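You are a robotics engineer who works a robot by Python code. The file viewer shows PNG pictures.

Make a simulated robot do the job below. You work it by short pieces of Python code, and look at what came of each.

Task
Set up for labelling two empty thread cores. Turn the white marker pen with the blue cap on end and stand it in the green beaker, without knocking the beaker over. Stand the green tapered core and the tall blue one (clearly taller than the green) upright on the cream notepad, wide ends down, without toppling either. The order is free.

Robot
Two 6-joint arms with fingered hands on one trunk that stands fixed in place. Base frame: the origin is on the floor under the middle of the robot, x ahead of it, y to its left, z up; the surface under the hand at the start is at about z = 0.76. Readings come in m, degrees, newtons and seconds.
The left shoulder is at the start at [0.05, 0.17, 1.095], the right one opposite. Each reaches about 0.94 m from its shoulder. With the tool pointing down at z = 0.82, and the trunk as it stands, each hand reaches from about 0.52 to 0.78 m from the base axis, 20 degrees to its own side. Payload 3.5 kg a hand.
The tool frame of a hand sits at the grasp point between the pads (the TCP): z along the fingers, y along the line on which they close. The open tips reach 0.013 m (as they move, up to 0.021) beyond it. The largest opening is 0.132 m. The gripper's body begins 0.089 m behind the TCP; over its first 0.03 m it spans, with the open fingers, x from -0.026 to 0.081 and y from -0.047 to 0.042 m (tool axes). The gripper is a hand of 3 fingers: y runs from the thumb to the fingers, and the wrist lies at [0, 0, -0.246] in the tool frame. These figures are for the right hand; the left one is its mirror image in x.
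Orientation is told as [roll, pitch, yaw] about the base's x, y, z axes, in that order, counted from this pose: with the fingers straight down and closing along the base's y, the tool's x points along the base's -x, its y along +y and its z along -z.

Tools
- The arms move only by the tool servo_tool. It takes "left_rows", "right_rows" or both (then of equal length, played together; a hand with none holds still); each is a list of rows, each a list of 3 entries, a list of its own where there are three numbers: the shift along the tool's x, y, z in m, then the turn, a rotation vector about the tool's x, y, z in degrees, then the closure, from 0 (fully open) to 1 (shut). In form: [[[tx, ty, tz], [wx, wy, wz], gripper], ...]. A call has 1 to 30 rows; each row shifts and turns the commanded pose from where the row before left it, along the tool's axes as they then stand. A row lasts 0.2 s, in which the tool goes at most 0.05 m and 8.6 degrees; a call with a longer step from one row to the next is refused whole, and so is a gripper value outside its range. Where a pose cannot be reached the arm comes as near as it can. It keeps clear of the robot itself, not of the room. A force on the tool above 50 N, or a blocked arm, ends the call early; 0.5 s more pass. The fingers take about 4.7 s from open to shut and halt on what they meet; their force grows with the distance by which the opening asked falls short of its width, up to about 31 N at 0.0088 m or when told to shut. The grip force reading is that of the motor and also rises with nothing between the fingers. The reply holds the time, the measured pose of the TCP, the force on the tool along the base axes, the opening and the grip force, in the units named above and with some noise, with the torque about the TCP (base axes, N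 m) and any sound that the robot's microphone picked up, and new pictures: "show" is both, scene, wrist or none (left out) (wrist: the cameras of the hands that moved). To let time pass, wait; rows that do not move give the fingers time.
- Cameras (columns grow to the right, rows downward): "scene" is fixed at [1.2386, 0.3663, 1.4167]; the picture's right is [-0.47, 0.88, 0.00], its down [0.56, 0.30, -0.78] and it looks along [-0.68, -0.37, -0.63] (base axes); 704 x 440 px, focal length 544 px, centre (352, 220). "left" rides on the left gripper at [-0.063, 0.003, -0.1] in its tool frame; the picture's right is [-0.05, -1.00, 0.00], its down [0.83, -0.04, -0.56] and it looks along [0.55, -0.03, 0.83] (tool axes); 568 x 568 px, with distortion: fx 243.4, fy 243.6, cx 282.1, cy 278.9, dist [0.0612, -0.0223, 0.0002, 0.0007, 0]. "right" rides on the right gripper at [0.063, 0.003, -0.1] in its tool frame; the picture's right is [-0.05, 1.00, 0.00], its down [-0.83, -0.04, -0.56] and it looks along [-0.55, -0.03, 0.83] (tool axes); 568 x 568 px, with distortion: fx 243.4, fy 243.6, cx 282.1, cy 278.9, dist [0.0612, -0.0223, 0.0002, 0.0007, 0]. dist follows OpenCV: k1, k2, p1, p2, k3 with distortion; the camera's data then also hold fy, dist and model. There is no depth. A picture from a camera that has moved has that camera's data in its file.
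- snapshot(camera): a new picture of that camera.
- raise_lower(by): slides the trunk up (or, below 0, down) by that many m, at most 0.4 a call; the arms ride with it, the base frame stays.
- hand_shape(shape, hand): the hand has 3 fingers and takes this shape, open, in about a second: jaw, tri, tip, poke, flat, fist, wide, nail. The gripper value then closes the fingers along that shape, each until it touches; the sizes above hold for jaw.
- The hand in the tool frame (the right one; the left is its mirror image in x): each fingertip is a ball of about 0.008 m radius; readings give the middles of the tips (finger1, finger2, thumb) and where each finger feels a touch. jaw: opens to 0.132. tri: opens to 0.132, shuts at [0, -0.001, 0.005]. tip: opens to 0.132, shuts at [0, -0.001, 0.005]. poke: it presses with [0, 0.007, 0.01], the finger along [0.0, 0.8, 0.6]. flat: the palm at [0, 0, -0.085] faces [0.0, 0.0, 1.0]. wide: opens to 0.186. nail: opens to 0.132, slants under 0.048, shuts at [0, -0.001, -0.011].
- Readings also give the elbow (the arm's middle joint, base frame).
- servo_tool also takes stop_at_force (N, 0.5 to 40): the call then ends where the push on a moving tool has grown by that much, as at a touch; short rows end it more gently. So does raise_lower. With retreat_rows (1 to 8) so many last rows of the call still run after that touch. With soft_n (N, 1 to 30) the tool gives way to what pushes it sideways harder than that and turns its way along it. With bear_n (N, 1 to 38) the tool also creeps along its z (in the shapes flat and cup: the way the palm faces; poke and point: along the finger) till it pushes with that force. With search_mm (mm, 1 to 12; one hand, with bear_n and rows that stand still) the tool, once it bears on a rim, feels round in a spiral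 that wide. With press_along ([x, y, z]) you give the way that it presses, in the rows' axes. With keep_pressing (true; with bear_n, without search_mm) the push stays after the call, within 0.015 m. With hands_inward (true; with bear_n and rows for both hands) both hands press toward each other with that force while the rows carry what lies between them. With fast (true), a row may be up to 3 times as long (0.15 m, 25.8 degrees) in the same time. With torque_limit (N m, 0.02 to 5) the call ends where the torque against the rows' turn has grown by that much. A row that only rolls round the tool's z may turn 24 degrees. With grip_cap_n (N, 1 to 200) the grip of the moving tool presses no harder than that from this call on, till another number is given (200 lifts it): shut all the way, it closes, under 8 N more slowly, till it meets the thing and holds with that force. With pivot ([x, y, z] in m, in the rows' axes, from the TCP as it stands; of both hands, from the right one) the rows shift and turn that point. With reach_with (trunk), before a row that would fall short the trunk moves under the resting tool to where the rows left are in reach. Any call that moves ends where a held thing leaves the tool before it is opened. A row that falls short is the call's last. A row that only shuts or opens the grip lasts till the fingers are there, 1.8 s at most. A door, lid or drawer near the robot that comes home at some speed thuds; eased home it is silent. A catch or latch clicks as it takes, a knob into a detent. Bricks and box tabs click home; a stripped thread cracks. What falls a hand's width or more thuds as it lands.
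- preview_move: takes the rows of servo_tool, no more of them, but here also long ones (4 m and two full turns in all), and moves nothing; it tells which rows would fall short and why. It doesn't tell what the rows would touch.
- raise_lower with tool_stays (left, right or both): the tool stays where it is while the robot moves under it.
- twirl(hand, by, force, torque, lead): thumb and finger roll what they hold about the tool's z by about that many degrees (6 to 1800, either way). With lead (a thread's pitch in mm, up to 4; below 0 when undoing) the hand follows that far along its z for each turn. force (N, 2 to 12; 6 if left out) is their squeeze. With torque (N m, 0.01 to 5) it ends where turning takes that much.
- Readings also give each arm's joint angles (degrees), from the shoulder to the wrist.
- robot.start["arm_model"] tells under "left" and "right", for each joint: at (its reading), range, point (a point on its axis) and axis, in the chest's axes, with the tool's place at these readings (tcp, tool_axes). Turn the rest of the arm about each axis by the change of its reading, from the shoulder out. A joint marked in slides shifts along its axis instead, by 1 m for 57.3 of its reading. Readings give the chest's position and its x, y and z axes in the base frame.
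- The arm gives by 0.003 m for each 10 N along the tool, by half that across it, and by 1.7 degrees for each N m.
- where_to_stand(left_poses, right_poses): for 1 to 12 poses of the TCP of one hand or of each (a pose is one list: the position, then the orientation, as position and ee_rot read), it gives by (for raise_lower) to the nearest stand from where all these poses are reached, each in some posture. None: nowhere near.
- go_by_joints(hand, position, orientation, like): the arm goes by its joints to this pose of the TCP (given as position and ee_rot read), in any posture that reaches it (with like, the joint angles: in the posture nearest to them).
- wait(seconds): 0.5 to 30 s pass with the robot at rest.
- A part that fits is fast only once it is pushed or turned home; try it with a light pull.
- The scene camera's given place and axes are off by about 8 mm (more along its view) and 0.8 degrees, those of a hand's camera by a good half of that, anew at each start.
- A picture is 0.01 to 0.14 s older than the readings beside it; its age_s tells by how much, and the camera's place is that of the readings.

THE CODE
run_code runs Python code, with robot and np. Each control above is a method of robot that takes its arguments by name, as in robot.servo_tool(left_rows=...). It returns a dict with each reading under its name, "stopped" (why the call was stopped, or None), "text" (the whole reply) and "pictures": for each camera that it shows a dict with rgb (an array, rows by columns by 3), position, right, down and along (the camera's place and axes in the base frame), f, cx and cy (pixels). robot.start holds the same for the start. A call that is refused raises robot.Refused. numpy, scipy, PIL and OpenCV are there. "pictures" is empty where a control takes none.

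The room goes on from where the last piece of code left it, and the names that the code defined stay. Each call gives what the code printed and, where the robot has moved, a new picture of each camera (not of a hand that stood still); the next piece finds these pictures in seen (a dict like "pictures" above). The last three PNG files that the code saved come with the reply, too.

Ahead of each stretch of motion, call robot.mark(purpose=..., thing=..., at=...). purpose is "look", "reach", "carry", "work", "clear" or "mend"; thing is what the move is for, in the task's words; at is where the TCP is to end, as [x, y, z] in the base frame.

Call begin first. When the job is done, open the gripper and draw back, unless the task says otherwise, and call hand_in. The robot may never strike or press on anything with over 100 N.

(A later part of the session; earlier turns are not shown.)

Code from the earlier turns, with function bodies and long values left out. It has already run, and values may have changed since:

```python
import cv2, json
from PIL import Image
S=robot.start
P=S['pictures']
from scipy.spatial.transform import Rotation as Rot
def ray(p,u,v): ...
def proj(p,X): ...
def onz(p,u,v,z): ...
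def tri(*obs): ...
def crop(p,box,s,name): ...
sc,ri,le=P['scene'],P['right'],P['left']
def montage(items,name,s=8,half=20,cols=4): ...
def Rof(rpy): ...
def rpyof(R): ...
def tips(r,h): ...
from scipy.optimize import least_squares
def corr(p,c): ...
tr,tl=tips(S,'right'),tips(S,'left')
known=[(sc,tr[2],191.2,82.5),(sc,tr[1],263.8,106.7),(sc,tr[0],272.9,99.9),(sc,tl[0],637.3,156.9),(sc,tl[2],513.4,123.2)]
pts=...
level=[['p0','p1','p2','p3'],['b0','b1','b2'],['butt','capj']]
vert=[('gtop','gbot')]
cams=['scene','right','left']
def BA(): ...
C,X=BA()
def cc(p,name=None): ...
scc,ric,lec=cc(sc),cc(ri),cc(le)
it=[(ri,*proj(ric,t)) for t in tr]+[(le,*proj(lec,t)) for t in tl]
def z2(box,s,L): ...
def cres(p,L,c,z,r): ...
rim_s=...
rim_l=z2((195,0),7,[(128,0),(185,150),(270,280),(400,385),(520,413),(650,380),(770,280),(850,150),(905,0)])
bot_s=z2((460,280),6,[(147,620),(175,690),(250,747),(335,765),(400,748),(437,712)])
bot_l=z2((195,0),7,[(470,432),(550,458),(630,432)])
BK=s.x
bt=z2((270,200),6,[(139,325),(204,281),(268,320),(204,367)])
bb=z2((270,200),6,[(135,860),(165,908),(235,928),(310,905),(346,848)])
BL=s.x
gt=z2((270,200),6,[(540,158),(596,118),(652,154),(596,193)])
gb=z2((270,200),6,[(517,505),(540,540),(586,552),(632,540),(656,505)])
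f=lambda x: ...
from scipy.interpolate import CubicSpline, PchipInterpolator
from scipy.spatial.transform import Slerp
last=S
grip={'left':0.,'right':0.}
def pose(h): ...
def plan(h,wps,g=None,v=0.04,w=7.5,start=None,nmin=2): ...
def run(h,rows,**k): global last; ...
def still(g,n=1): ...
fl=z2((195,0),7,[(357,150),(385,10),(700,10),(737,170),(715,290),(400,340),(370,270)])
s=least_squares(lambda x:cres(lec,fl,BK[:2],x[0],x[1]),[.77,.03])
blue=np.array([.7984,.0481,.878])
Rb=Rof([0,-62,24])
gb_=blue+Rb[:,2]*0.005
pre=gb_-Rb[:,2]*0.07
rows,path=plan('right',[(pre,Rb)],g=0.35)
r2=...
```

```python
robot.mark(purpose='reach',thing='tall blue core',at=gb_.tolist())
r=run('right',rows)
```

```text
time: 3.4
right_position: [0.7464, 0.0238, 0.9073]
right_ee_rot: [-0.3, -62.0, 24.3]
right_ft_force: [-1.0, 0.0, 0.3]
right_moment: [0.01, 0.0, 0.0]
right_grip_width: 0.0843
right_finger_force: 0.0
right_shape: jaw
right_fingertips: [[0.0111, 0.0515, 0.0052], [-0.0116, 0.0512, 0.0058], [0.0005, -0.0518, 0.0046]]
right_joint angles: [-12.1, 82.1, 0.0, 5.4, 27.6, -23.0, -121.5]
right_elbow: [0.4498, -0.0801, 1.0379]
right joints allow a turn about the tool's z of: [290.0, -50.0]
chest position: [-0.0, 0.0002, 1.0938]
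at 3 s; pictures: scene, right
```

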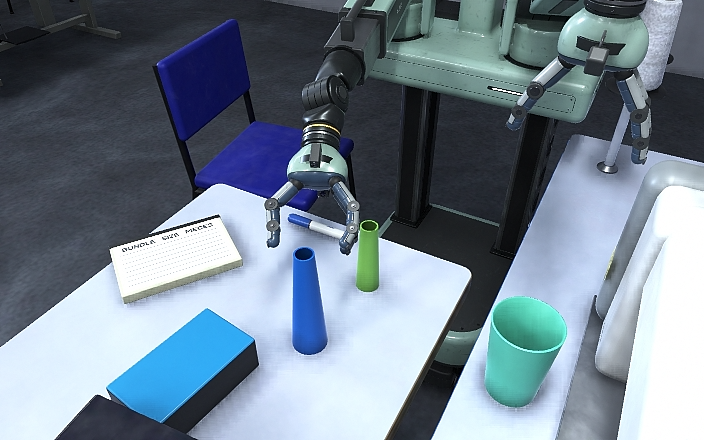

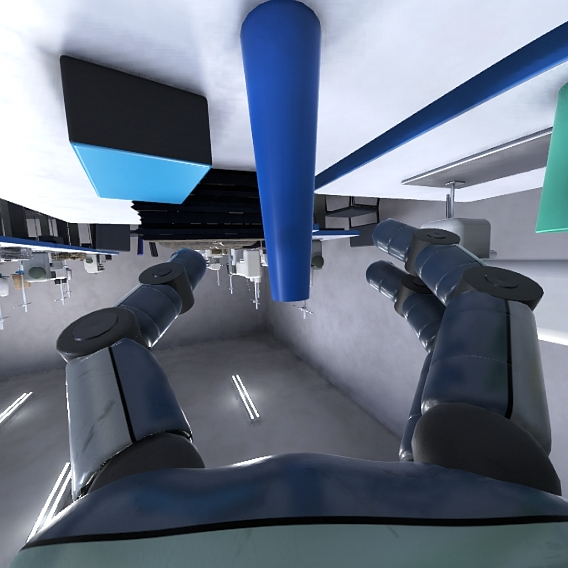

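```python
def cone_pts(c,z0,z1,r0,r1,ax=None):
    a=np.linspace(0,2*np.pi,60); u=np.c_[np.cos(a),np.sin(a),0*a]
    return np.r_[np.r_[c[:2],z0]+r0*u,np.r_[c[:2],z1]+r1*u]
def overlay(p,shapes,name,s=2,box=None):
    im=cv2.resize(p['rgb'],None,fx=s,fy=s,interpolation=cv2.INTER_CUBIC)
    for Q in shapes:
        q=(np.array([proj(p,x) for x in Q])+.5)*s-.5
        cv2.polylines(im,[cv2.convexHull(np.round(q).astype(np.int32))],True,(255,0,0),1)
    if box: im=im[box[1]*s:box[3]*s,box[0]*s:box[2]*s]
    Image.fromarray(im).save(name)
r1=dict(seen['right'],name='right'); s1=dict(seen['scene'],name='scene'); st1=last
overlay(cc(r1),[cone_pts(BL,.76,BL[2],BL[5],BL[3]),cone_pts(BK,BK[4],BK[2],BK[5],BK[3]),[X['b0'],X['b1'],X['b2']]],'a.png')
montage([(s1,*proj(scc,t)) for t in tips(last,'right')]+[(r1,*proj(cc(r1),X[n])) for n in ['b0','b1','b2']],'b.png',cols=3)
```

```text
at 3 s; pictures: a.png, b.png
```

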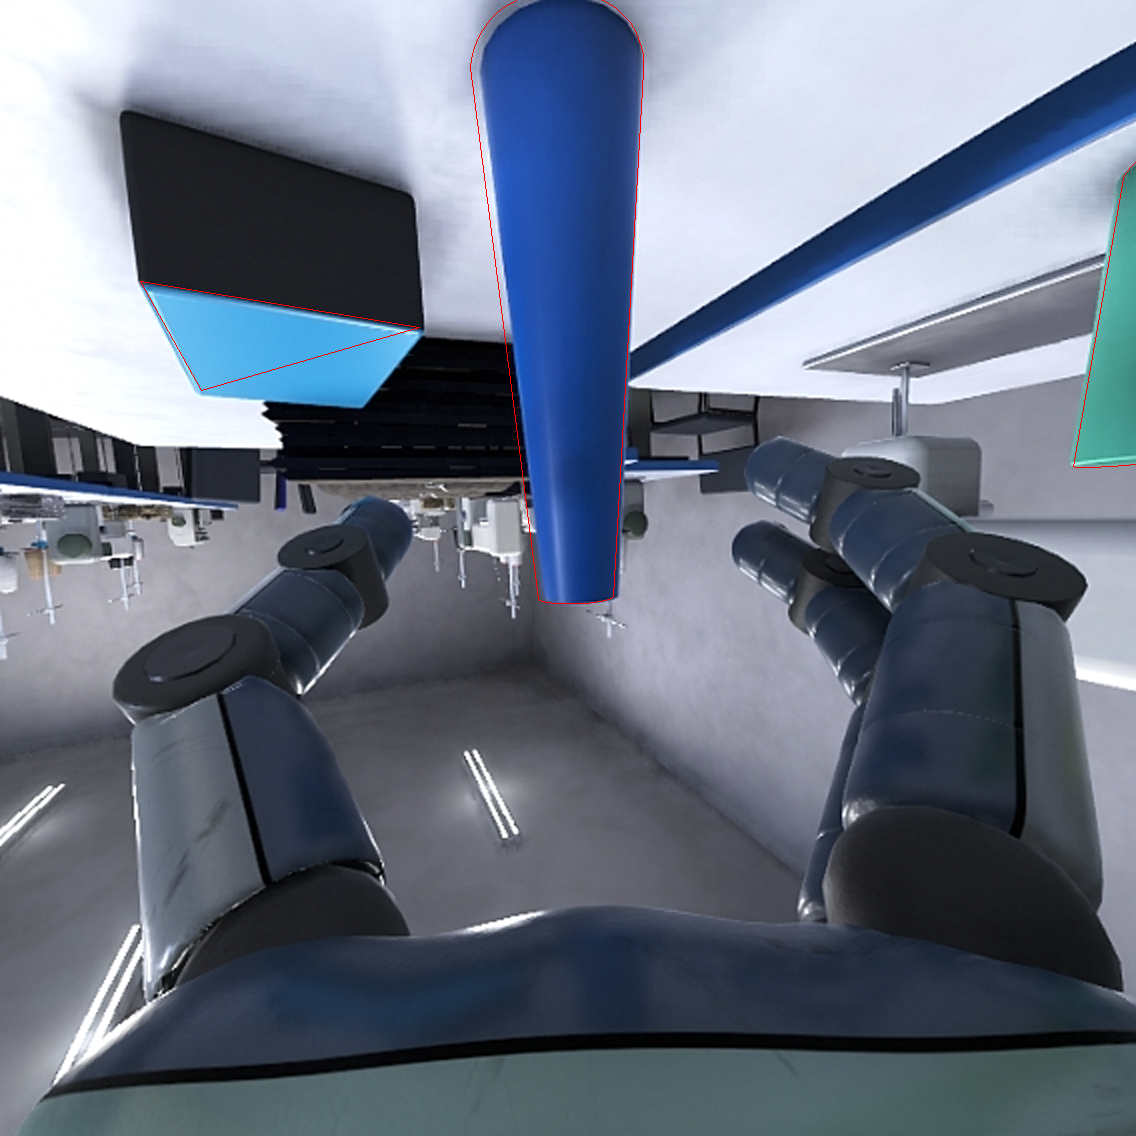

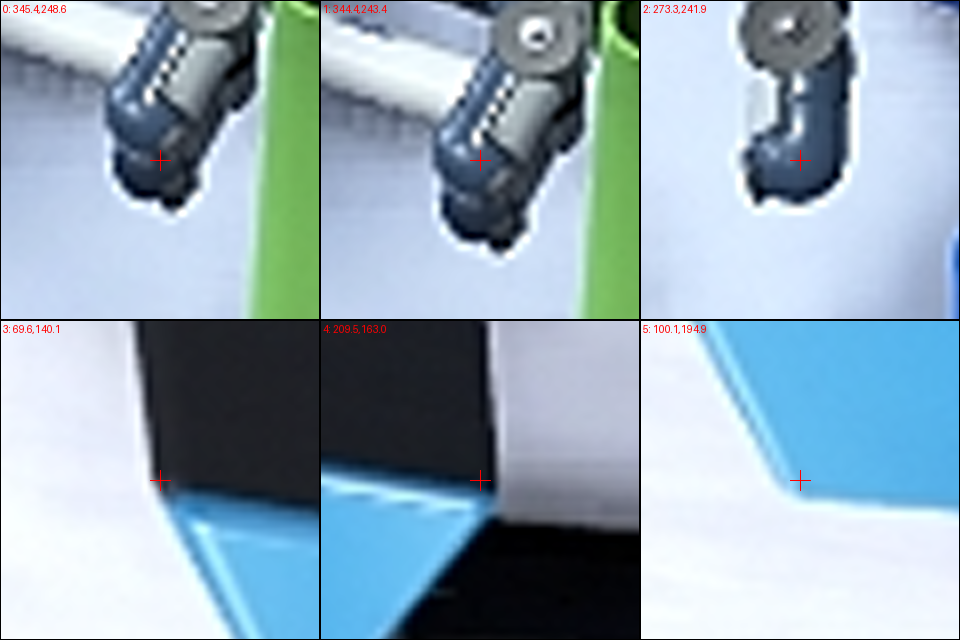

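```python
t1=tips(last,'right')
known+=[(s1,t1[0],344.8,248.2),(s1,t1[1],344,242.3),(s1,t1[2],273.3,241.8)]
pts['b0'].append((r1,71.3,142.6));pts['b1'].append((r1,211.3,165.5));pts['b2'].append((r1,98.8,196.8))
C,X=BA(); scc,ric,lec=cc(sc),cc(ri),cc(le)
def sil(p,L,c,z0,z1,r0,r1):
    out=[]
    for u,v in L:
        o,d=ray(p,u,v); t=((c-o[:2])@d[:2])/(d[:2]@d[:2]); q=o+t*d
        out.append(np.linalg.norm(q[:2]-c)-(r0+(r1-r0)*(q[2]-z0)/(z1-z0)))
    return out
def bluemask(im):
    h=cv2.cvtColor(im,cv2.COLOR_RGB2HSV).astype(int); return (h[...,0]>103)&(h[...,0]<122)&(h[...,1]>150)
m=bluemask(r1['rgb']);L=[]
for v in [50,80,110,140,210,280,295]:
    u=np.where(m[v,230:326])[0]+230; L+=[(u.min()-.5,v),(u.max()+.5,v)]
print(L)
f=lambda x: cres(scc,bt,x[:2],x[2],x[3])+cres(scc,bb,x[:2],x[4],x[5])+cres(ric,[(395,255),(410,237.5),(400,243)],x[:2],x[4],x[5])+sil(cc(r1),L,x[:2],x[4],x[2],x[5],x[3])
s=least_squares(f,BL);print('blue',s.x,np.abs(s.fun).max()); BL=s.x
def intool(p,st,h,u,v,x):
    o,d=ray(p,u,v);R=Rof(st[h+'_ee_rot']);o=R.T@(o-st[h+'_position']);d=R.T@d;return o+d*(x-o[0])/d[0]
for u,v,x in [(436.5,234.5,.021),(502,282,.022),(161,272.5,.0095),(96,326,.011)]: print(intool(cc(r1),last,'right',u,v,x))
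```

```text
cost 14.610477743339569 100 1.4605614718715672
{'scene': array([-0.0088, -0.0031,  0.0038,  0.0087,  0.0018, -0.0009]), 'right': array([-0.0032,  0.0013, -0.0057,  0.0019,  0.0033,  0.0012]), 'left': array([ 0.0013,  0.0011,  0.0026,  0.0016, -0.0002,  0.0021])}
gtop [0.6495 0.0707 0.8832] [0.0017 0.0011 0.0017]
gbot [0.6508 0.0716 0.7611] [0.0018 0.0012 0.0023]
butt [ 0.5672 -0.0036  0.7667] [0.002  0.0013 0.0022]
capj [ 0.5687 -0.0912  0.7674] [0.0021 0.0015 0.0022]
p0 [ 0.6353 -0.2551  0.7754] [0.0021 0.0021 0.0022]
p1 [ 0.806  -0.3614  0.7755] [0.0019 0.0028 0.0023]
p2 [ 0.8791 -0.2535  0.7753] [0.0017 0.0024 0.0022]
p3 [ 0.7132 -0.1415  0.775 ] [0.0019 0.0018 0.0022]
b0 [ 0.8591 -0.0878  0.8166] [0.0014 0.0015 0.0018]
b1 [0.8733 0.0082 0.8165] [0.0015 0.0016 0.0018]
b2 [ 1.0261 -0.112   0.8168] [0.0014 0.002  0.002 ]
[(np.float64(243.5), 50), (np.float64(316.5), 50), (np.float64(246.5), 80), (np.float64(316.5), 80), (np.float64(249.5), 110), (np.float64(315.5), 110), (np.float64(252.5), 140), (np.float64(314.5), 140), (np.float64(229.5), 210), (np.float64(311.5), 210), (np.float64(269.5), 280), (np.float64(308.5), 280), (np.float64(271.5), 295), (np.float64(307.5), 295)]
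blue [0.7981 0.0472 0.9337 0.0153 0.7567 0.0264] 0.01983835930057725
[ 0.021   0.0611 -0.0145]
[ 0.022   0.0603 -0.0497]
[ 0.0095 -0.0549 -0.0154]
[ 0.011  -0.0608 -0.0494]
at 3 s; pictures: none, as the robot has not moved
```

```python
L=[a for a in L if a[1]!=210]
s=least_squares(f,BL);print('blue',s.x,np.abs(s.fun).max()); BL=s.x
f2=lambda x: cres(scc,rim_s,x[:2],x[2],x[3])+cres(lec,rim_l,x[:2],x[2],x[3])+cres(scc,bot_s,x[:2],x[4],x[5])+cres(lec,bot_l,x[:2],x[4],x[5])
BK=least_squares(f2,BK).x;print(BK)
montage([(r1,*proj(cc(r1),t)) for t in t1]+[(r1,*proj(r1,t)) for t in t1],'b.png',s=5,half=35,cols=3)
```

```text
blue [0.7984 0.0485 0.9345 0.0138 0.7558 0.0258] 0.0012314209127815279
[0.7329 0.3373 0.8898 0.046  0.7561 0.0344]
at 3 s; pictures: b.png
```

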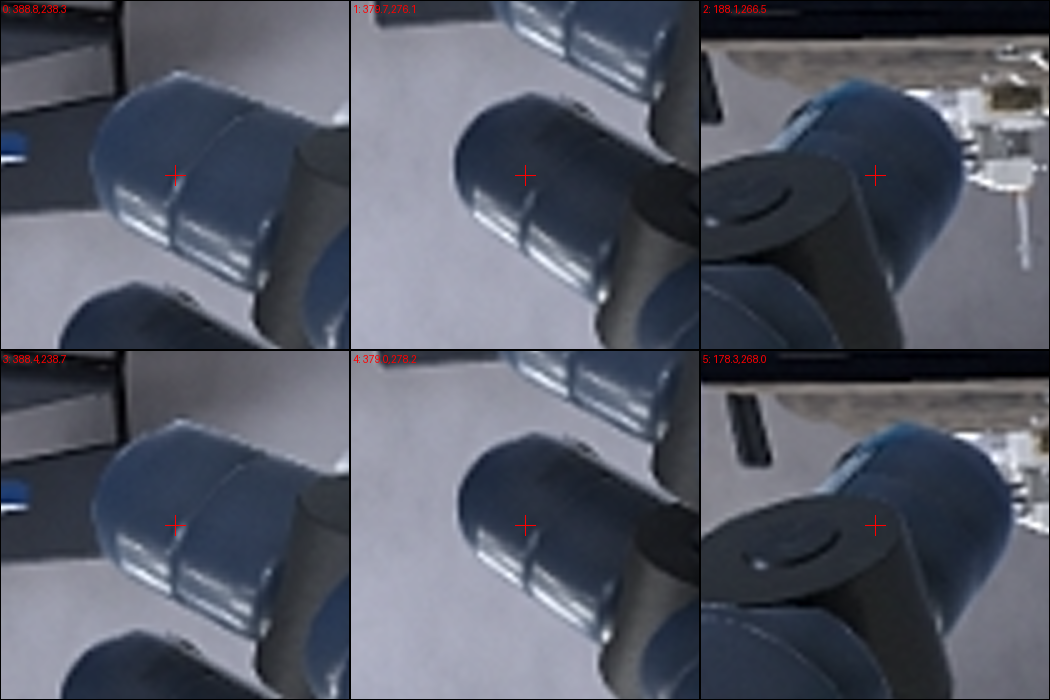

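```python
blue=np.array([.7984,.0487,.878]); gb_=blue-Rb[:,2]*0.002
robot.mark(purpose='reach',thing='tall blue core',at=gb_.tolist())
rows,_=plan('right',[(gb_,Rb)],g=0.55,v=0.016)
rows+=still(1.0,2)
r=run('right',rows,grip_cap_n=8)
```

```text
time: 6.7
right_position: [0.7956, 0.0499, 0.8823]
right_ee_rot: [-0.3, -62.0, 24.3]
right_ft_force: [-0.4, 0.2, -0.4]
right_mean force: [-0.22, 0.13, 0.09]
right_moment: [0.01, -0.02, -0.01]
right_grip_width: 0.031
right_finger_force: 7.7
right_shape: jaw
right_fingertips: [[0.0118, 0.0233, 0.0053], [-0.0123, 0.0231, 0.0052], [0.0001, -0.0238, 0.0045]]
right_touch: [[0.0109, 0.0179, 0.0058], [-0.0098, 0.0176, 0.0018], [0.0018, -0.0169, 0.0025]]
right_joint angles: [-13.5, 80.2, 0.0, 8.6, 26.9, -20.7, -120.5]
right_elbow: [0.5007, -0.0642, 1.0138]
right joints allow a turn about the tool's z of: [290.0, -50.0]
chest position: [0.0001, 0.0003, 1.0938]
at 7 s; pictures: scene, right
```

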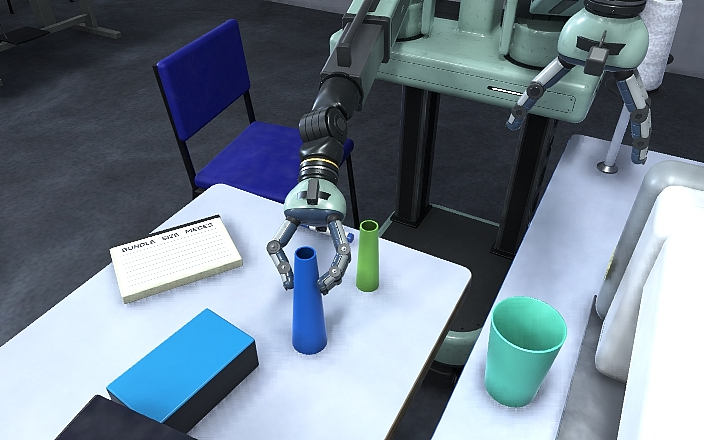

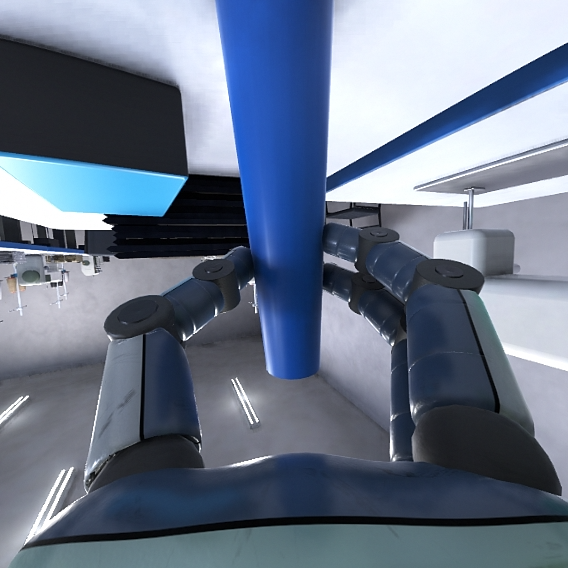

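```python
stg=last; rg=dict(seen['right'],name='right')
Bp=np.array([.793,-.273]); Rp=Rof([0,-62,0])
tgt=np.r_[Bp,.898]-Rp[:,2]*[.002,.002,0]
p0,_=pose('right')
rows,path=plan('right',[(p0+[0,-.006,.045],Rb),([.792,-.11,.965],[0,-62,12]),(tgt+[0,.008,.05],Rp),(tgt+[0,0,.012],Rp)],v=0.028)
print(len(rows),robot.preview_move(right_rows=rows)['text'])
robot.mark(purpose='carry',thing='tall blue core',at=tgt.tolist())
r=run('right',rows)
```

```text
17 every row is in reach
right fingertips at the last pose, as now bent (base frame): [[0.79, -0.251, 0.894], [0.801, -0.251, 0.915], [0.795, -0.298, 0.905]]
time: 10.7
right_position: [0.7904, -0.2744, 0.9077]
right_ee_rot: [1.1, -61.9, -0.9]
right_ft_force: [-0.5, 0.3, -0.4]
right_moment: [0.01, 0.0, 0.01]
right_grip_width: 0.0308
right_finger_force: 7.8
right_shape: jaw
right_fingertips: [[0.0122, 0.0244, 0.0052], [-0.0123, 0.0231, 0.0052], [0.0001, -0.0238, 0.0045]]
right_touch: [[0.011, 0.0184, 0.0059], [-0.0089, 0.0173, 0.002], [0.001, -0.017, 0.0037]]
right_joint angles: [11.3, 82.4, 0.0, 6.8, 26.7, -23.0, -119.7]
right_elbow: [0.4766, -0.2573, 1.0401]
right joints allow a turn about the tool's z of: [290.0, -50.0]
chest position: [0.0001, -0.0001, 1.0938]
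at 11 s; pictures: scene, right
```

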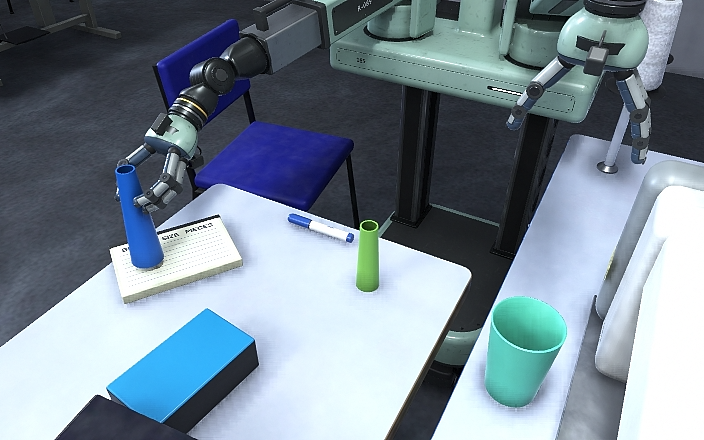

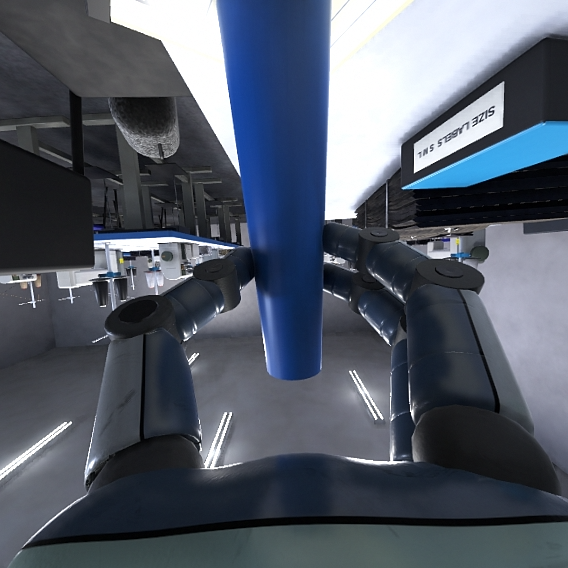

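```python
p,R=pose('right'); c=p+R[:,2]*.002; dz=p[2]-.8823
Q=cone_pts(c,.758+dz,BL[2]+dz,BL[5],BL[3])
overlay(cc(seen['right'],'right'),[Q[60:],cone_pts(c,.82+dz,BL[2]+dz,.0215,BL[3])],'a.png')
overlay(cc(seen['scene'],'scene'),[Q,cone_pts(c,.775,.775,BL[5],BL[5])],'b.png',s=6,box=(90,150,250,310))
```

```text
at 11 s; pictures: a.png, b.png
```

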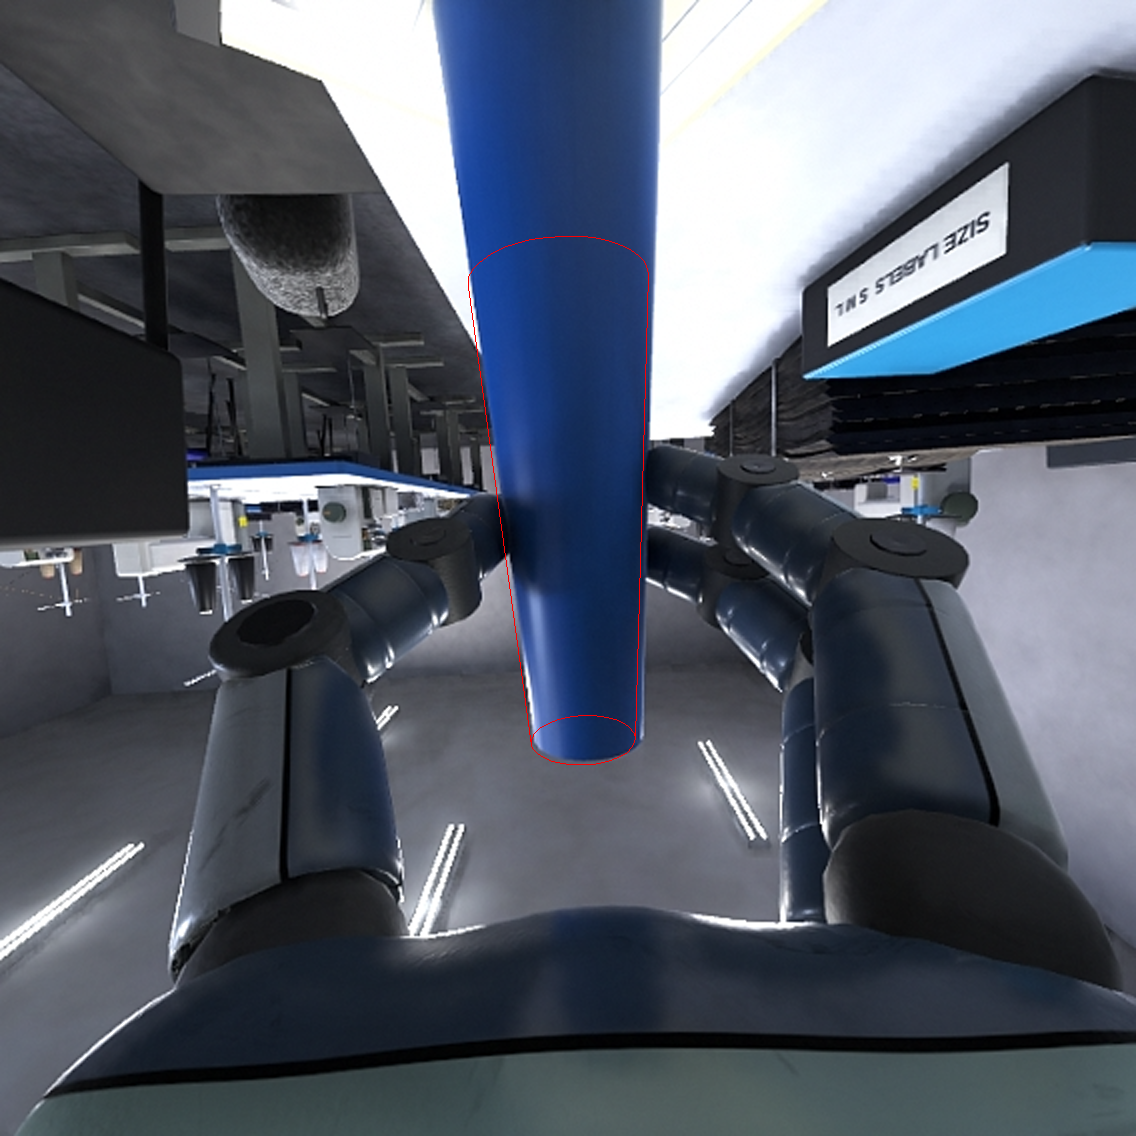

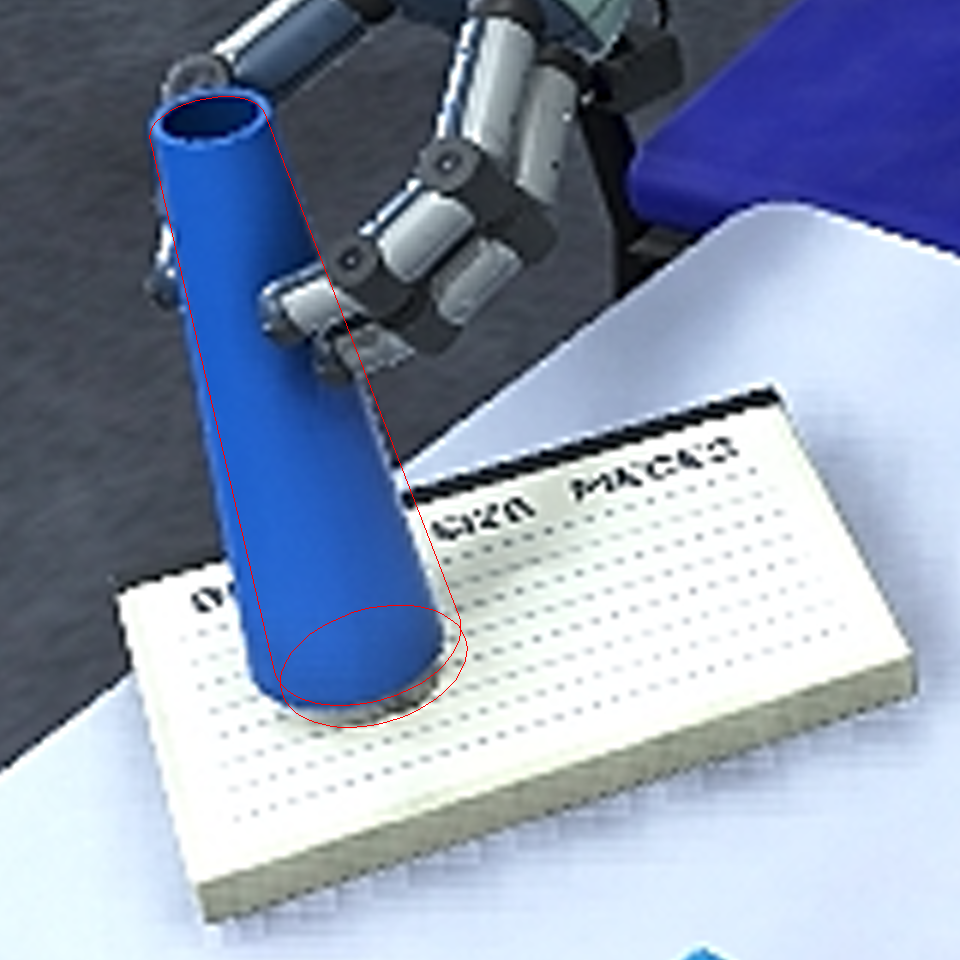

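```python
r2=dict(seen['right'],name='right'); s2=dict(seen['scene'],name='scene')
def rotcam(p,Rm,c):
    q=dict(p); q['position']=Rm.T@(p['position']-c)
    for k in ['right','down','along']: q[k]=Rm.T@p[k]
    return q
def edges(im,vs,a=200,b=345):
    m=bluemask(im);L=[]
    for v in vs:
        u=np.where(m[v,a:b])[0]+a; L+=[(u.min()-.5,v),(u.max()+.5,v)]
    return L
L2=edges(r2['rgb'],[5,40,80,120,160])+[(259,315),(323,315),(264.5,360),(321.8,360)];print(L2)
top2=z2((90,150),6,[(150,130),(175,100),(222,86),(272,108),(250,137),(198,151)]); bot2=z2((90,150),6,[(250,670),(275,697),(325,706),(390,692),(435,660),(444,635)])
H=.1765
def fit(x):
    Rm=Rot.from_rotvec([x[3],x[4],0]).as_matrix(); a=rotcam(cc(s2),Rm,x[:3]); b=rotcam(cc(r2),Rm,x[:3]); o=np.zeros(2)
    return cres(a,top2,o,0,.0142)+cres(a,bot2,o,-H,.027)+sil(b,L2,o,-H,0,BL[5],BL[3])
s=least_squares(fit,[.792,-.274,.96,0,0]);print(s.x[:3],np.degrees(s.x[3:]),s.fun)
```

```text
[(np.float64(222.5), 5), (np.float64(290.5), 5), (np.float64(225.5), 40), (np.float64(312.5), 40), (np.float64(227.5), 80), (np.float64(324.5), 80), (np.float64(232.5), 120), (np.float64(324.5), 120), (np.float64(238.5), 160), (np.float64(324.5), 160), (259, 315), (323, 315), (264.5, 360), (321.8, 360)]
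[ 0.7917 -0.2718  0.9627] [-1.6505 -1.769 ] [ 0.0008  0.0003  0.0012 -0.0001 -0.0001  0.0007 -0.0009 -0.0005 -0.0005
  0.      0.0007  0.     -0.0059 -0.0144 -0.0047 -0.0043 -0.0026  0.0013
 -0.0019  0.0014 -0.0016  0.0015  0.0007  0.0007  0.0016 -0.0002]
at 11 s; pictures: none, as the robot has not moved
```

```python
L2=[]
for v in [5,40,80,120,160]:
    u=np.where(r2['rgb'][v,:,0].astype(int)<170)[0]; row=r2['rgb'][v,:,0]
    a=280
    while row[a]<170:a-=1
    b=280
    while row[b]<170:b+=1
    L2+=[(a+.5,v),(b-.5,v)]
L2+=[(259,315),(323,315),(264.5,360),(321.8,360)];print(L2)
s=least_squares(fit,[.792,-.274,.96,0,0]);print(s.x[:3],np.degrees(s.x[3:]),s.fun)
```

```text
[(216.5, 5), (330.5, 5), (221.5, 40), (329.5, 40), (226.5, 80), (328.5, 80), (232.5, 120), (327.5, 120), (237.5, 160), (326.5, 160), (259, 315), (323, 315), (264.5, 360), (321.8, 360)]
[ 0.7926 -0.2717  0.9636] [-0.8169 -1.4839] [ 0.0001 -0.0006  0.0006  0.0006  0.0012  0.0014  0.0007  0.0001 -0.0009
 -0.0011 -0.001  -0.0017 -0.0005  0.0012 -0.0004  0.001   0.0001  0.0009
  0.0001  0.0009  0.0006  0.0008  0.0014  0.0001  0.0019 -0.0003]
at 11 s; pictures: none, as the robot has not moved
```

```python
p,R=pose('right'); Rn=Rot.from_rotvec([.9,1.8,0],degrees=True).as_matrix()@R
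rows,_=plan('right',[(p+[.002,0,-.005],Rn),(p+[.002,0,-.015],Rn)],v=0.002,w=1)
r=run('right',rows,stop_at_force=2)
```

```text
time: 12.6
right_position: [0.7944, -0.2723, 0.8992]
right_ee_rot: [2.5, -60.3, -2.2]
right_ft_force: [-0.2, -0.1, 0.9]
right_moment: [0.02, 0.01, 0.0]
right_grip_width: 0.0303
right_finger_force: 8.5
right_shape: jaw
right_fingertips: [[0.0119, 0.0232, 0.0053], [-0.0118, 0.022, 0.006], [0.0001, -0.0238, 0.0045]]
right_touch: [[0.0103, 0.017, 0.0054], [-0.0098, 0.0168, 0.0021], [0.0014, -0.017, 0.0026]]
right_joint angles: [11.3, 82.3, 0.0, 7.1, 25.5, -24.6, -118.0]
right_elbow: [0.4811, -0.2573, 1.0373]
right joints allow a turn about the tool's z of: [290.0, -50.0]
chest position: [-0.0, -0.0, 1.0937]
stopped in row 7 (right hand): the force on the tool changed by as much as was asked; the commanded pose now lies on the row's line, as far along as the tool got
at 13 s; pictures: scene, right
```

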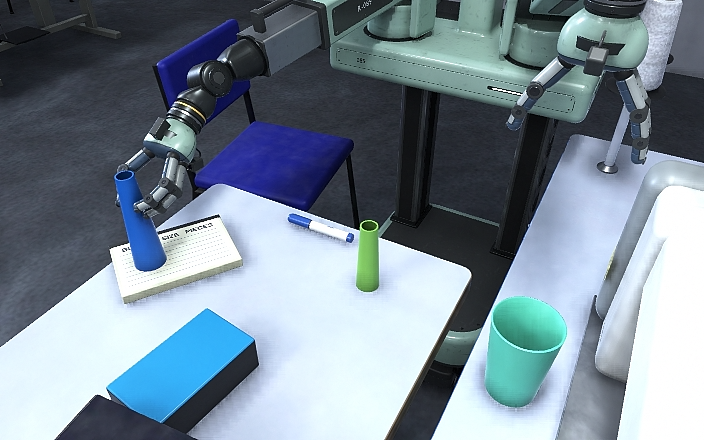

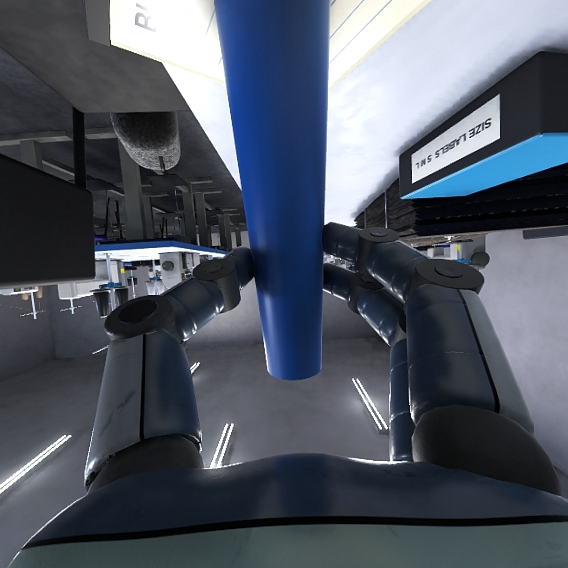

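```python
p,R=pose('right'); back=p-R[:,2]*0.055
robot.mark(purpose='clear',thing='tall blue core',at=back.tolist())
grip['right']=0.48
rowsA,_=plan('right',[(back,R)],v=0.02)
r=run('right',still(0.48,1)+rowsA)
green=np.array([.6503,.0711]); Rg=Rof([0,0,0]); gg=np.array([green[0],green[1]-.001,.864])
robot.mark(purpose='reach',thing='green tapered core',at=gg.tolist())
rows,_=plan('right',[([.70,-.2,.955],[0,-46,0]),(gg+[0,-.03,.085],Rg),(gg+[0,0,.055],Rg)],g=0.5)
print(robot.preview_move(right_rows=rows)['text'])
r=run('right',rows)
```

```text
time: 15.0
right_position: [0.7443, -0.2743, 0.9249]
right_ee_rot: [2.6, -60.3, -2.3]
right_ft_force: [-1.3, -0.6, -0.3]
right_moment: [-0.01, -0.02, 0.02]
right_grip_width: 0.0676
right_finger_force: 0.0
right_shape: jaw
right_fingertips: [[0.0118, 0.0422, 0.0051], [-0.0124, 0.0422, 0.005], [0.0001, -0.0426, 0.0044]]
right_joint angles: [12.7, 84.6, 0.0, 4.3, 25.8, -27.3, -118.5]
right_elbow: [0.4342, -0.2557, 1.0577]
right joints allow a turn about the tool's z of: [290.0, -50.0]
chest position: [-0.0, -0.0, 1.0938]
every row is in reach
right fingertips at the last pose, as now bent (base frame): [[0.64, 0.112, 0.916], [0.664, 0.112, 0.915], [0.652, 0.027, 0.917]]
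time: 17.8
right_position: [0.6512, 0.0694, 0.9205]
right_ee_rot: [-0.3, 0.4, -0.1]
right_ft_force: [-0.5, -0.4, -0.4]
right_moment: [0.01, 0.0, 0.01]
right_grip_width: 0.0664
right_finger_force: 0.0
right_shape: jaw
right_fingertips: [[0.0119, 0.0409, 0.005], [-0.0124, 0.0422, 0.005], [-0.0001, -0.0421, 0.0043]]
right_joint angles: [-21.7, 96.4, 0.0, 13.4, -0.1, -96.8, -68.1]
right_elbow: [0.5591, 0.0321, 1.1576]
right joints allow a turn about the tool's z of: [240.0, -100.0]
chest position: [0.0001, 0.0004, 1.0938]
at 18 s; pictures: scene, right
```

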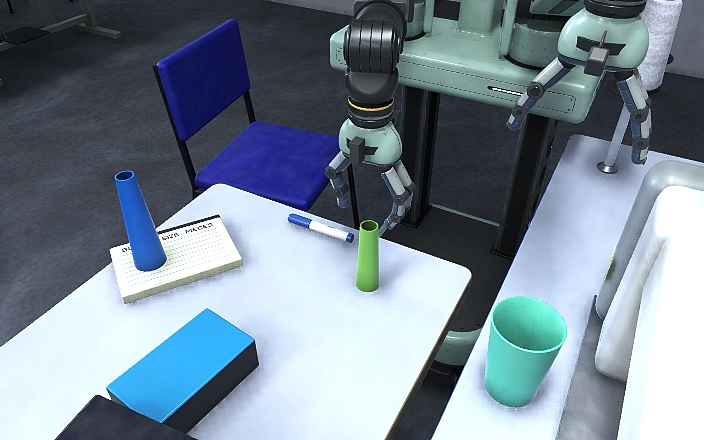

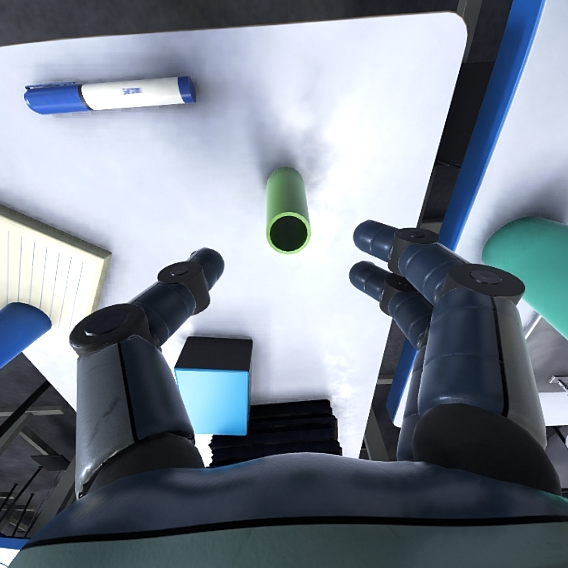

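```python
r3=dict(seen['right'],name='right'); s3=dict(seen['scene'],name='scene')
montage([(r3,*proj(cc(r3),X[n])) for n in ['gtop','gbot','butt','capj','p3','b0','b1']]+[(s3,*proj(scc,tips(last,'right')[2]))],'b.png',s=6,half=26)
crop(r3,(15,60,215,130),6,'a.png')
print(onz(cc(r3),289,232.5,.8835))
```

```text
[0.6471 0.0717 0.8835]
at 18 s; pictures: b.png, a.png
```

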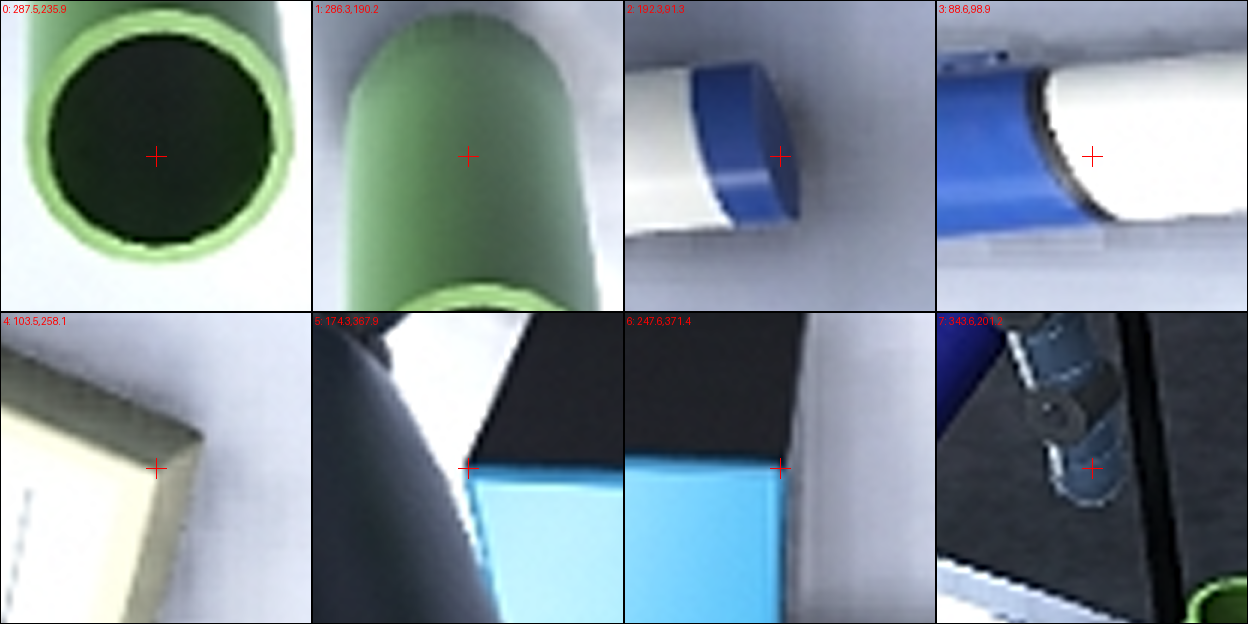

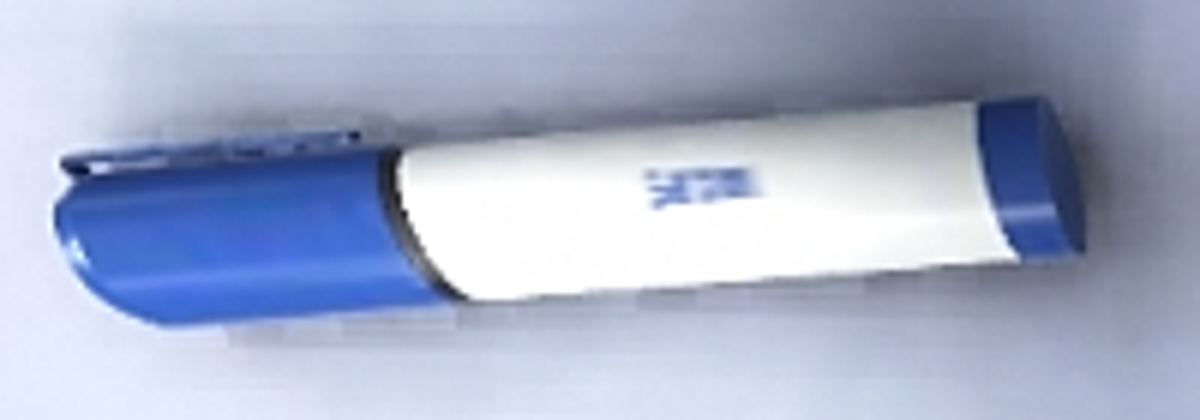

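```python
for n,u,v in [('gtop',288.1,233.3),('gbot',285,187),('butt',191.7,89.2),('capj',87,97.1),('p3',103.6,259),('b0',174.5,367.5),('b1',248.8,370)]: pts[n].append((r3,u,v))
C,X=BA(); scc,ric,lec=cc(sc),cc(ri),cc(le)
green=onz(cc(r3),288.1,233.3,X['gtop'][2])[:2]; print(green)
gg=np.array([green[0],green[1]-.001,.863])
robot.mark(purpose='reach',thing='green tapered core',at=gg.tolist())
rows,_=plan('right',[(gg+[0,0,.03],Rg),(gg,Rg)],g=0.6,v=0.016)
r=run('right',rows+still(1.0,2),grip_cap_n=8)
```

```text
cost 29.75787281735821 114 2.7962289065711827
{'scene': array([-0.0086, -0.0007,  0.0046,  0.0123,  0.0018, -0.0016]), 'right': array([-0.0039,  0.0005, -0.0061,  0.0027,  0.0045, -0.0006]), 'left': array([ 0.001 ,  0.0019,  0.0053, -0.0016,  0.0039,  0.001 ])}
gtop [0.6473 0.0704 0.8824] [0.0012 0.0009 0.0011]
gbot [0.6479 0.0705 0.7599] [0.0013 0.001  0.0014]
butt [ 0.5652 -0.0044  0.7667] [0.0013 0.0011 0.0013]
capj [ 0.5669 -0.0923  0.7676] [0.0014 0.0012 0.0013]
p0 [ 0.6342 -0.2555  0.7757] [0.0015 0.0013 0.0013]
p1 [ 0.805  -0.3613  0.7757] [0.0016 0.0016 0.0015]
p2 [ 0.878  -0.2535  0.7754] [0.0015 0.0015 0.0014]
p3 [ 0.7127 -0.1416  0.7755] [0.0013 0.0012 0.0012]
b0 [ 0.8581 -0.0881  0.8161] [0.0012 0.0009 0.001 ]
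b1 [0.872  0.0081 0.8155] [0.0012 0.001  0.0011]
b2 [ 1.025  -0.1121  0.8162] [0.0012 0.0011 0.0013]
[0.647  0.0706]
time: 21.7
right_position: [0.6484, 0.0704, 0.8631]
right_ee_rot: [0.0, -0.1, 0.0]
right_ft_force: [0.1, -0.7, 0.0]
right_mean force: [-0.16, -0.16, 0.41]
right_moment: [0.01, -0.01, 0.0]
right_grip_width: 0.0205
right_finger_force: 7.1
right_shape: jaw
right_fingertips: [[0.0122, 0.0166, 0.0044], [-0.0118, 0.0189, 0.0058], [0.0003, -0.02, 0.0041]]
right_touch: [[0.0093, 0.0108, 0.0044], [-0.0097, 0.0139, 0.0062], [-0.0018, -0.0138, 0.005]]
right_joint angles: [-21.9, 91.4, 0.0, 12.8, 0.0, -91.3, -68.0]
right_elbow: [0.5542, 0.0338, 1.1075]
right joints allow a turn about the tool's z of: [240.0, -100.0]
chest position: [0.0001, 0.0004, 1.0938]
at 22 s; pictures: scene, right
```

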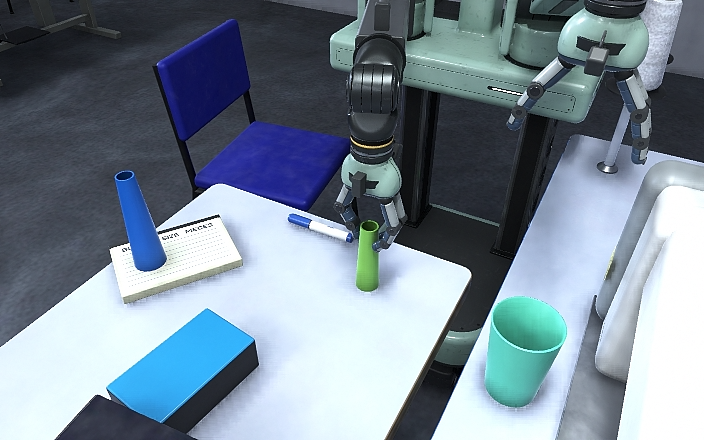

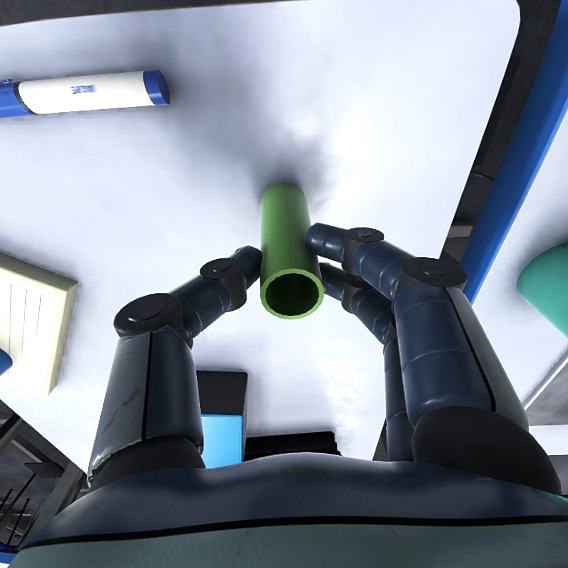

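```python
r4=dict(seen['right'],name='right')
p0,_=pose('right'); tgt=np.array([.722,-.220,.8795])
rows,path=plan('right',[(p0+[.001,-.006,.04],Rg),([.683,-.075,.935],Rg),(tgt+[-.002,.008,.042],Rg),(tgt+[0,0,.011],Rg)],v=0.028)
pv=robot.preview_move(right_rows=rows)['text'];print(len(rows),pv)
assert pv.startswith('every')
robot.mark(purpose='carry',thing='green tapered core',at=tgt.tolist())
r=run('right',rows)
r5=dict(seen['right'],name='right')
montage([(r4,290,250),(r5,290,250)],'a.png',s=3,half=90,cols=2)
p,R=pose('right');dz=p[2]-.8631
overlay(cc(seen['scene'],'scene'),[cone_pts(p,.76+dz,.8824+dz,.0196,.0145)],'b.png',s=6,box=(90,150,250,310))
```

```text
15 every row is in reach
right fingertips at the last pose, as now bent (base frame): [[0.71, -0.203, 0.885], [0.734, -0.201, 0.884], [0.722, -0.24, 0.886]]
time: 25.3
right_position: [0.7238, -0.2206, 0.8882]
right_ee_rot: [0.1, -0.1, 0.0]
right_ft_force: [0.3, -0.5, 0.6]
right_moment: [-0.02, 0.01, -0.01]
right_grip_width: 0.0205
right_finger_force: 7.9
right_shape: jaw
right_fingertips: [[0.0122, 0.0166, 0.0044], [-0.0118, 0.0189, 0.0058], [0.0003, -0.02, 0.0041]]
right_touch: [[0.0092, 0.011, 0.0055], [-0.0101, 0.0141, 0.0067], [-0.0016, -0.0136, 0.0041]]
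right_joint angles: [4.3, 93.5, 0.0, 14.6, 0.1, -93.4, -94.2]
right_elbow: [0.6235, -0.213, 1.1299]
right joints allow a turn about the tool's z of: [260.0, -70.0]
chest position: [0.0002, -0.0, 1.0938]
at 25 s; pictures: scene, right, a.png, b.png
```

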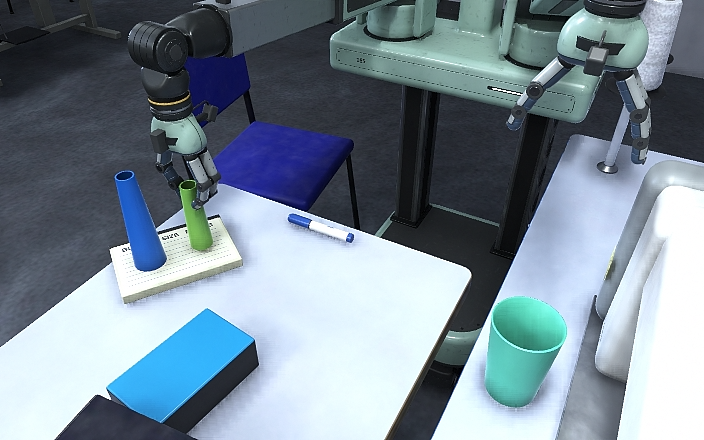

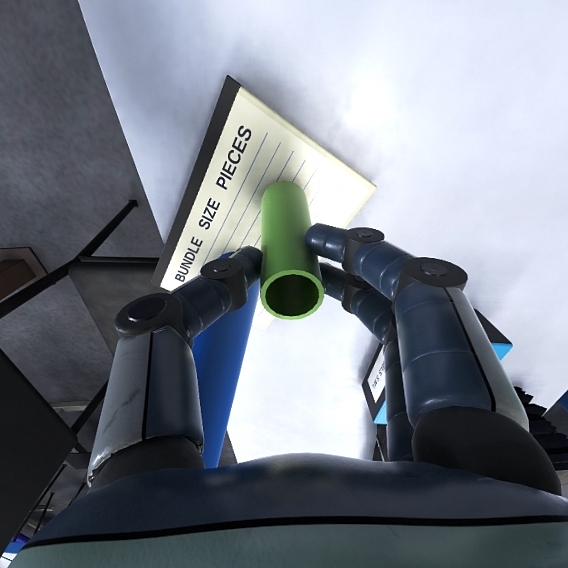

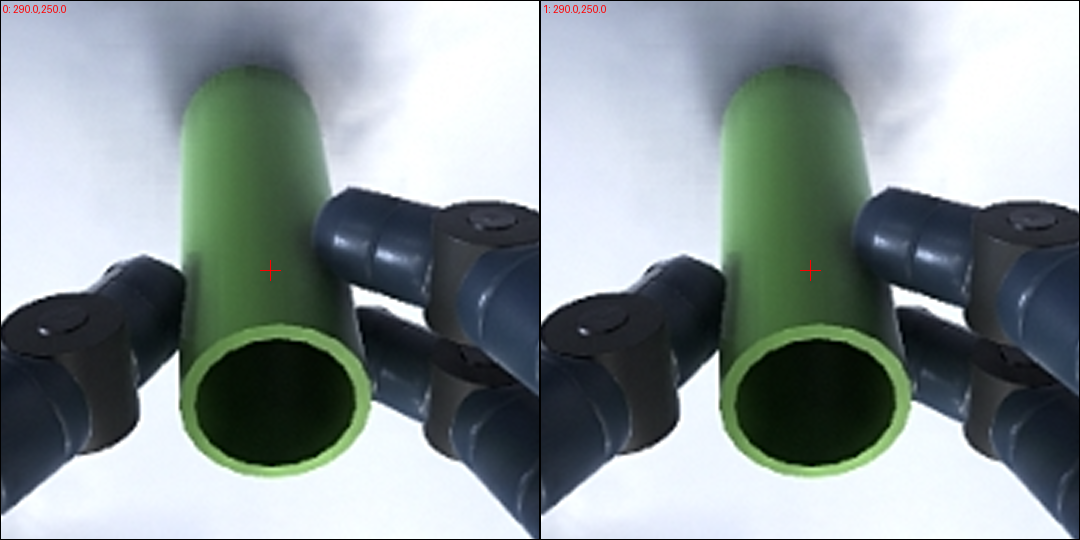

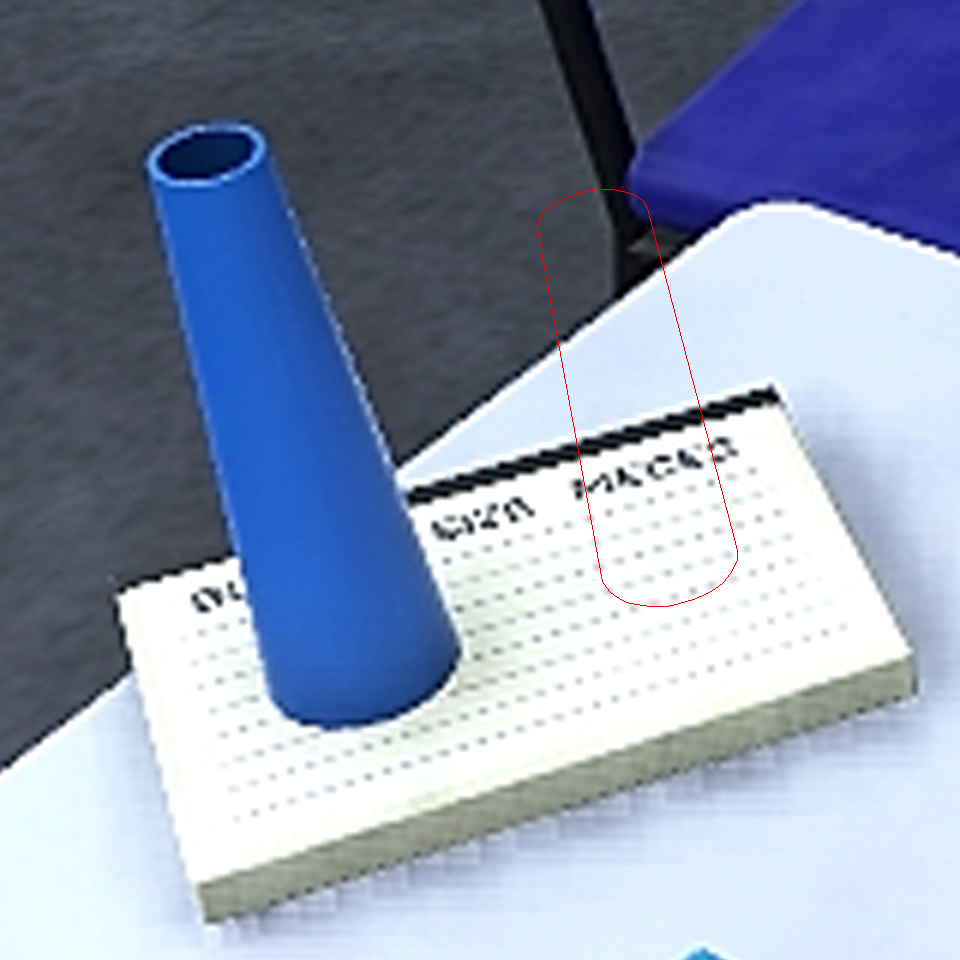

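```python
p,R=pose('right')
rows,_=plan('right',[(p+[0,0,-.014],R)],v=0.002,w=1)
r=run('right',rows,stop_at_force=2)
```

```text
time: 27.2
right_position: [0.7225, -0.2187, 0.8814]
right_ee_rot: [0.1, -0.1, 0.0]
right_ft_force: [-0.2, -0.1, 1.0]
right_moment: [0.01, -0.02, -0.04]
right_grip_width: 0.0206
right_finger_force: 7.9
right_shape: jaw
right_fingertips: [[0.0122, 0.0166, 0.0044], [-0.0118, 0.0189, 0.0058], [0.0003, -0.02, 0.0041]]
right_touch: [[0.0098, 0.0106, 0.0056], [-0.0102, 0.014, 0.0061], [-0.0016, -0.0142, 0.0054]]
right_joint angles: [4.2, 92.9, 0.0, 14.5, 0.1, -92.8, -94.1]
right_elbow: [0.6179, -0.2127, 1.1219]
right joints allow a turn about the tool's z of: [260.0, -70.0]
chest position: [0.0001, -0.0, 1.0937]
stopped in row 7 (right hand): the force on the tool changed by as much as was asked; the commanded pose now lies on the row's line, as far along as the tool got
at 27 s; pictures: scene, right
```

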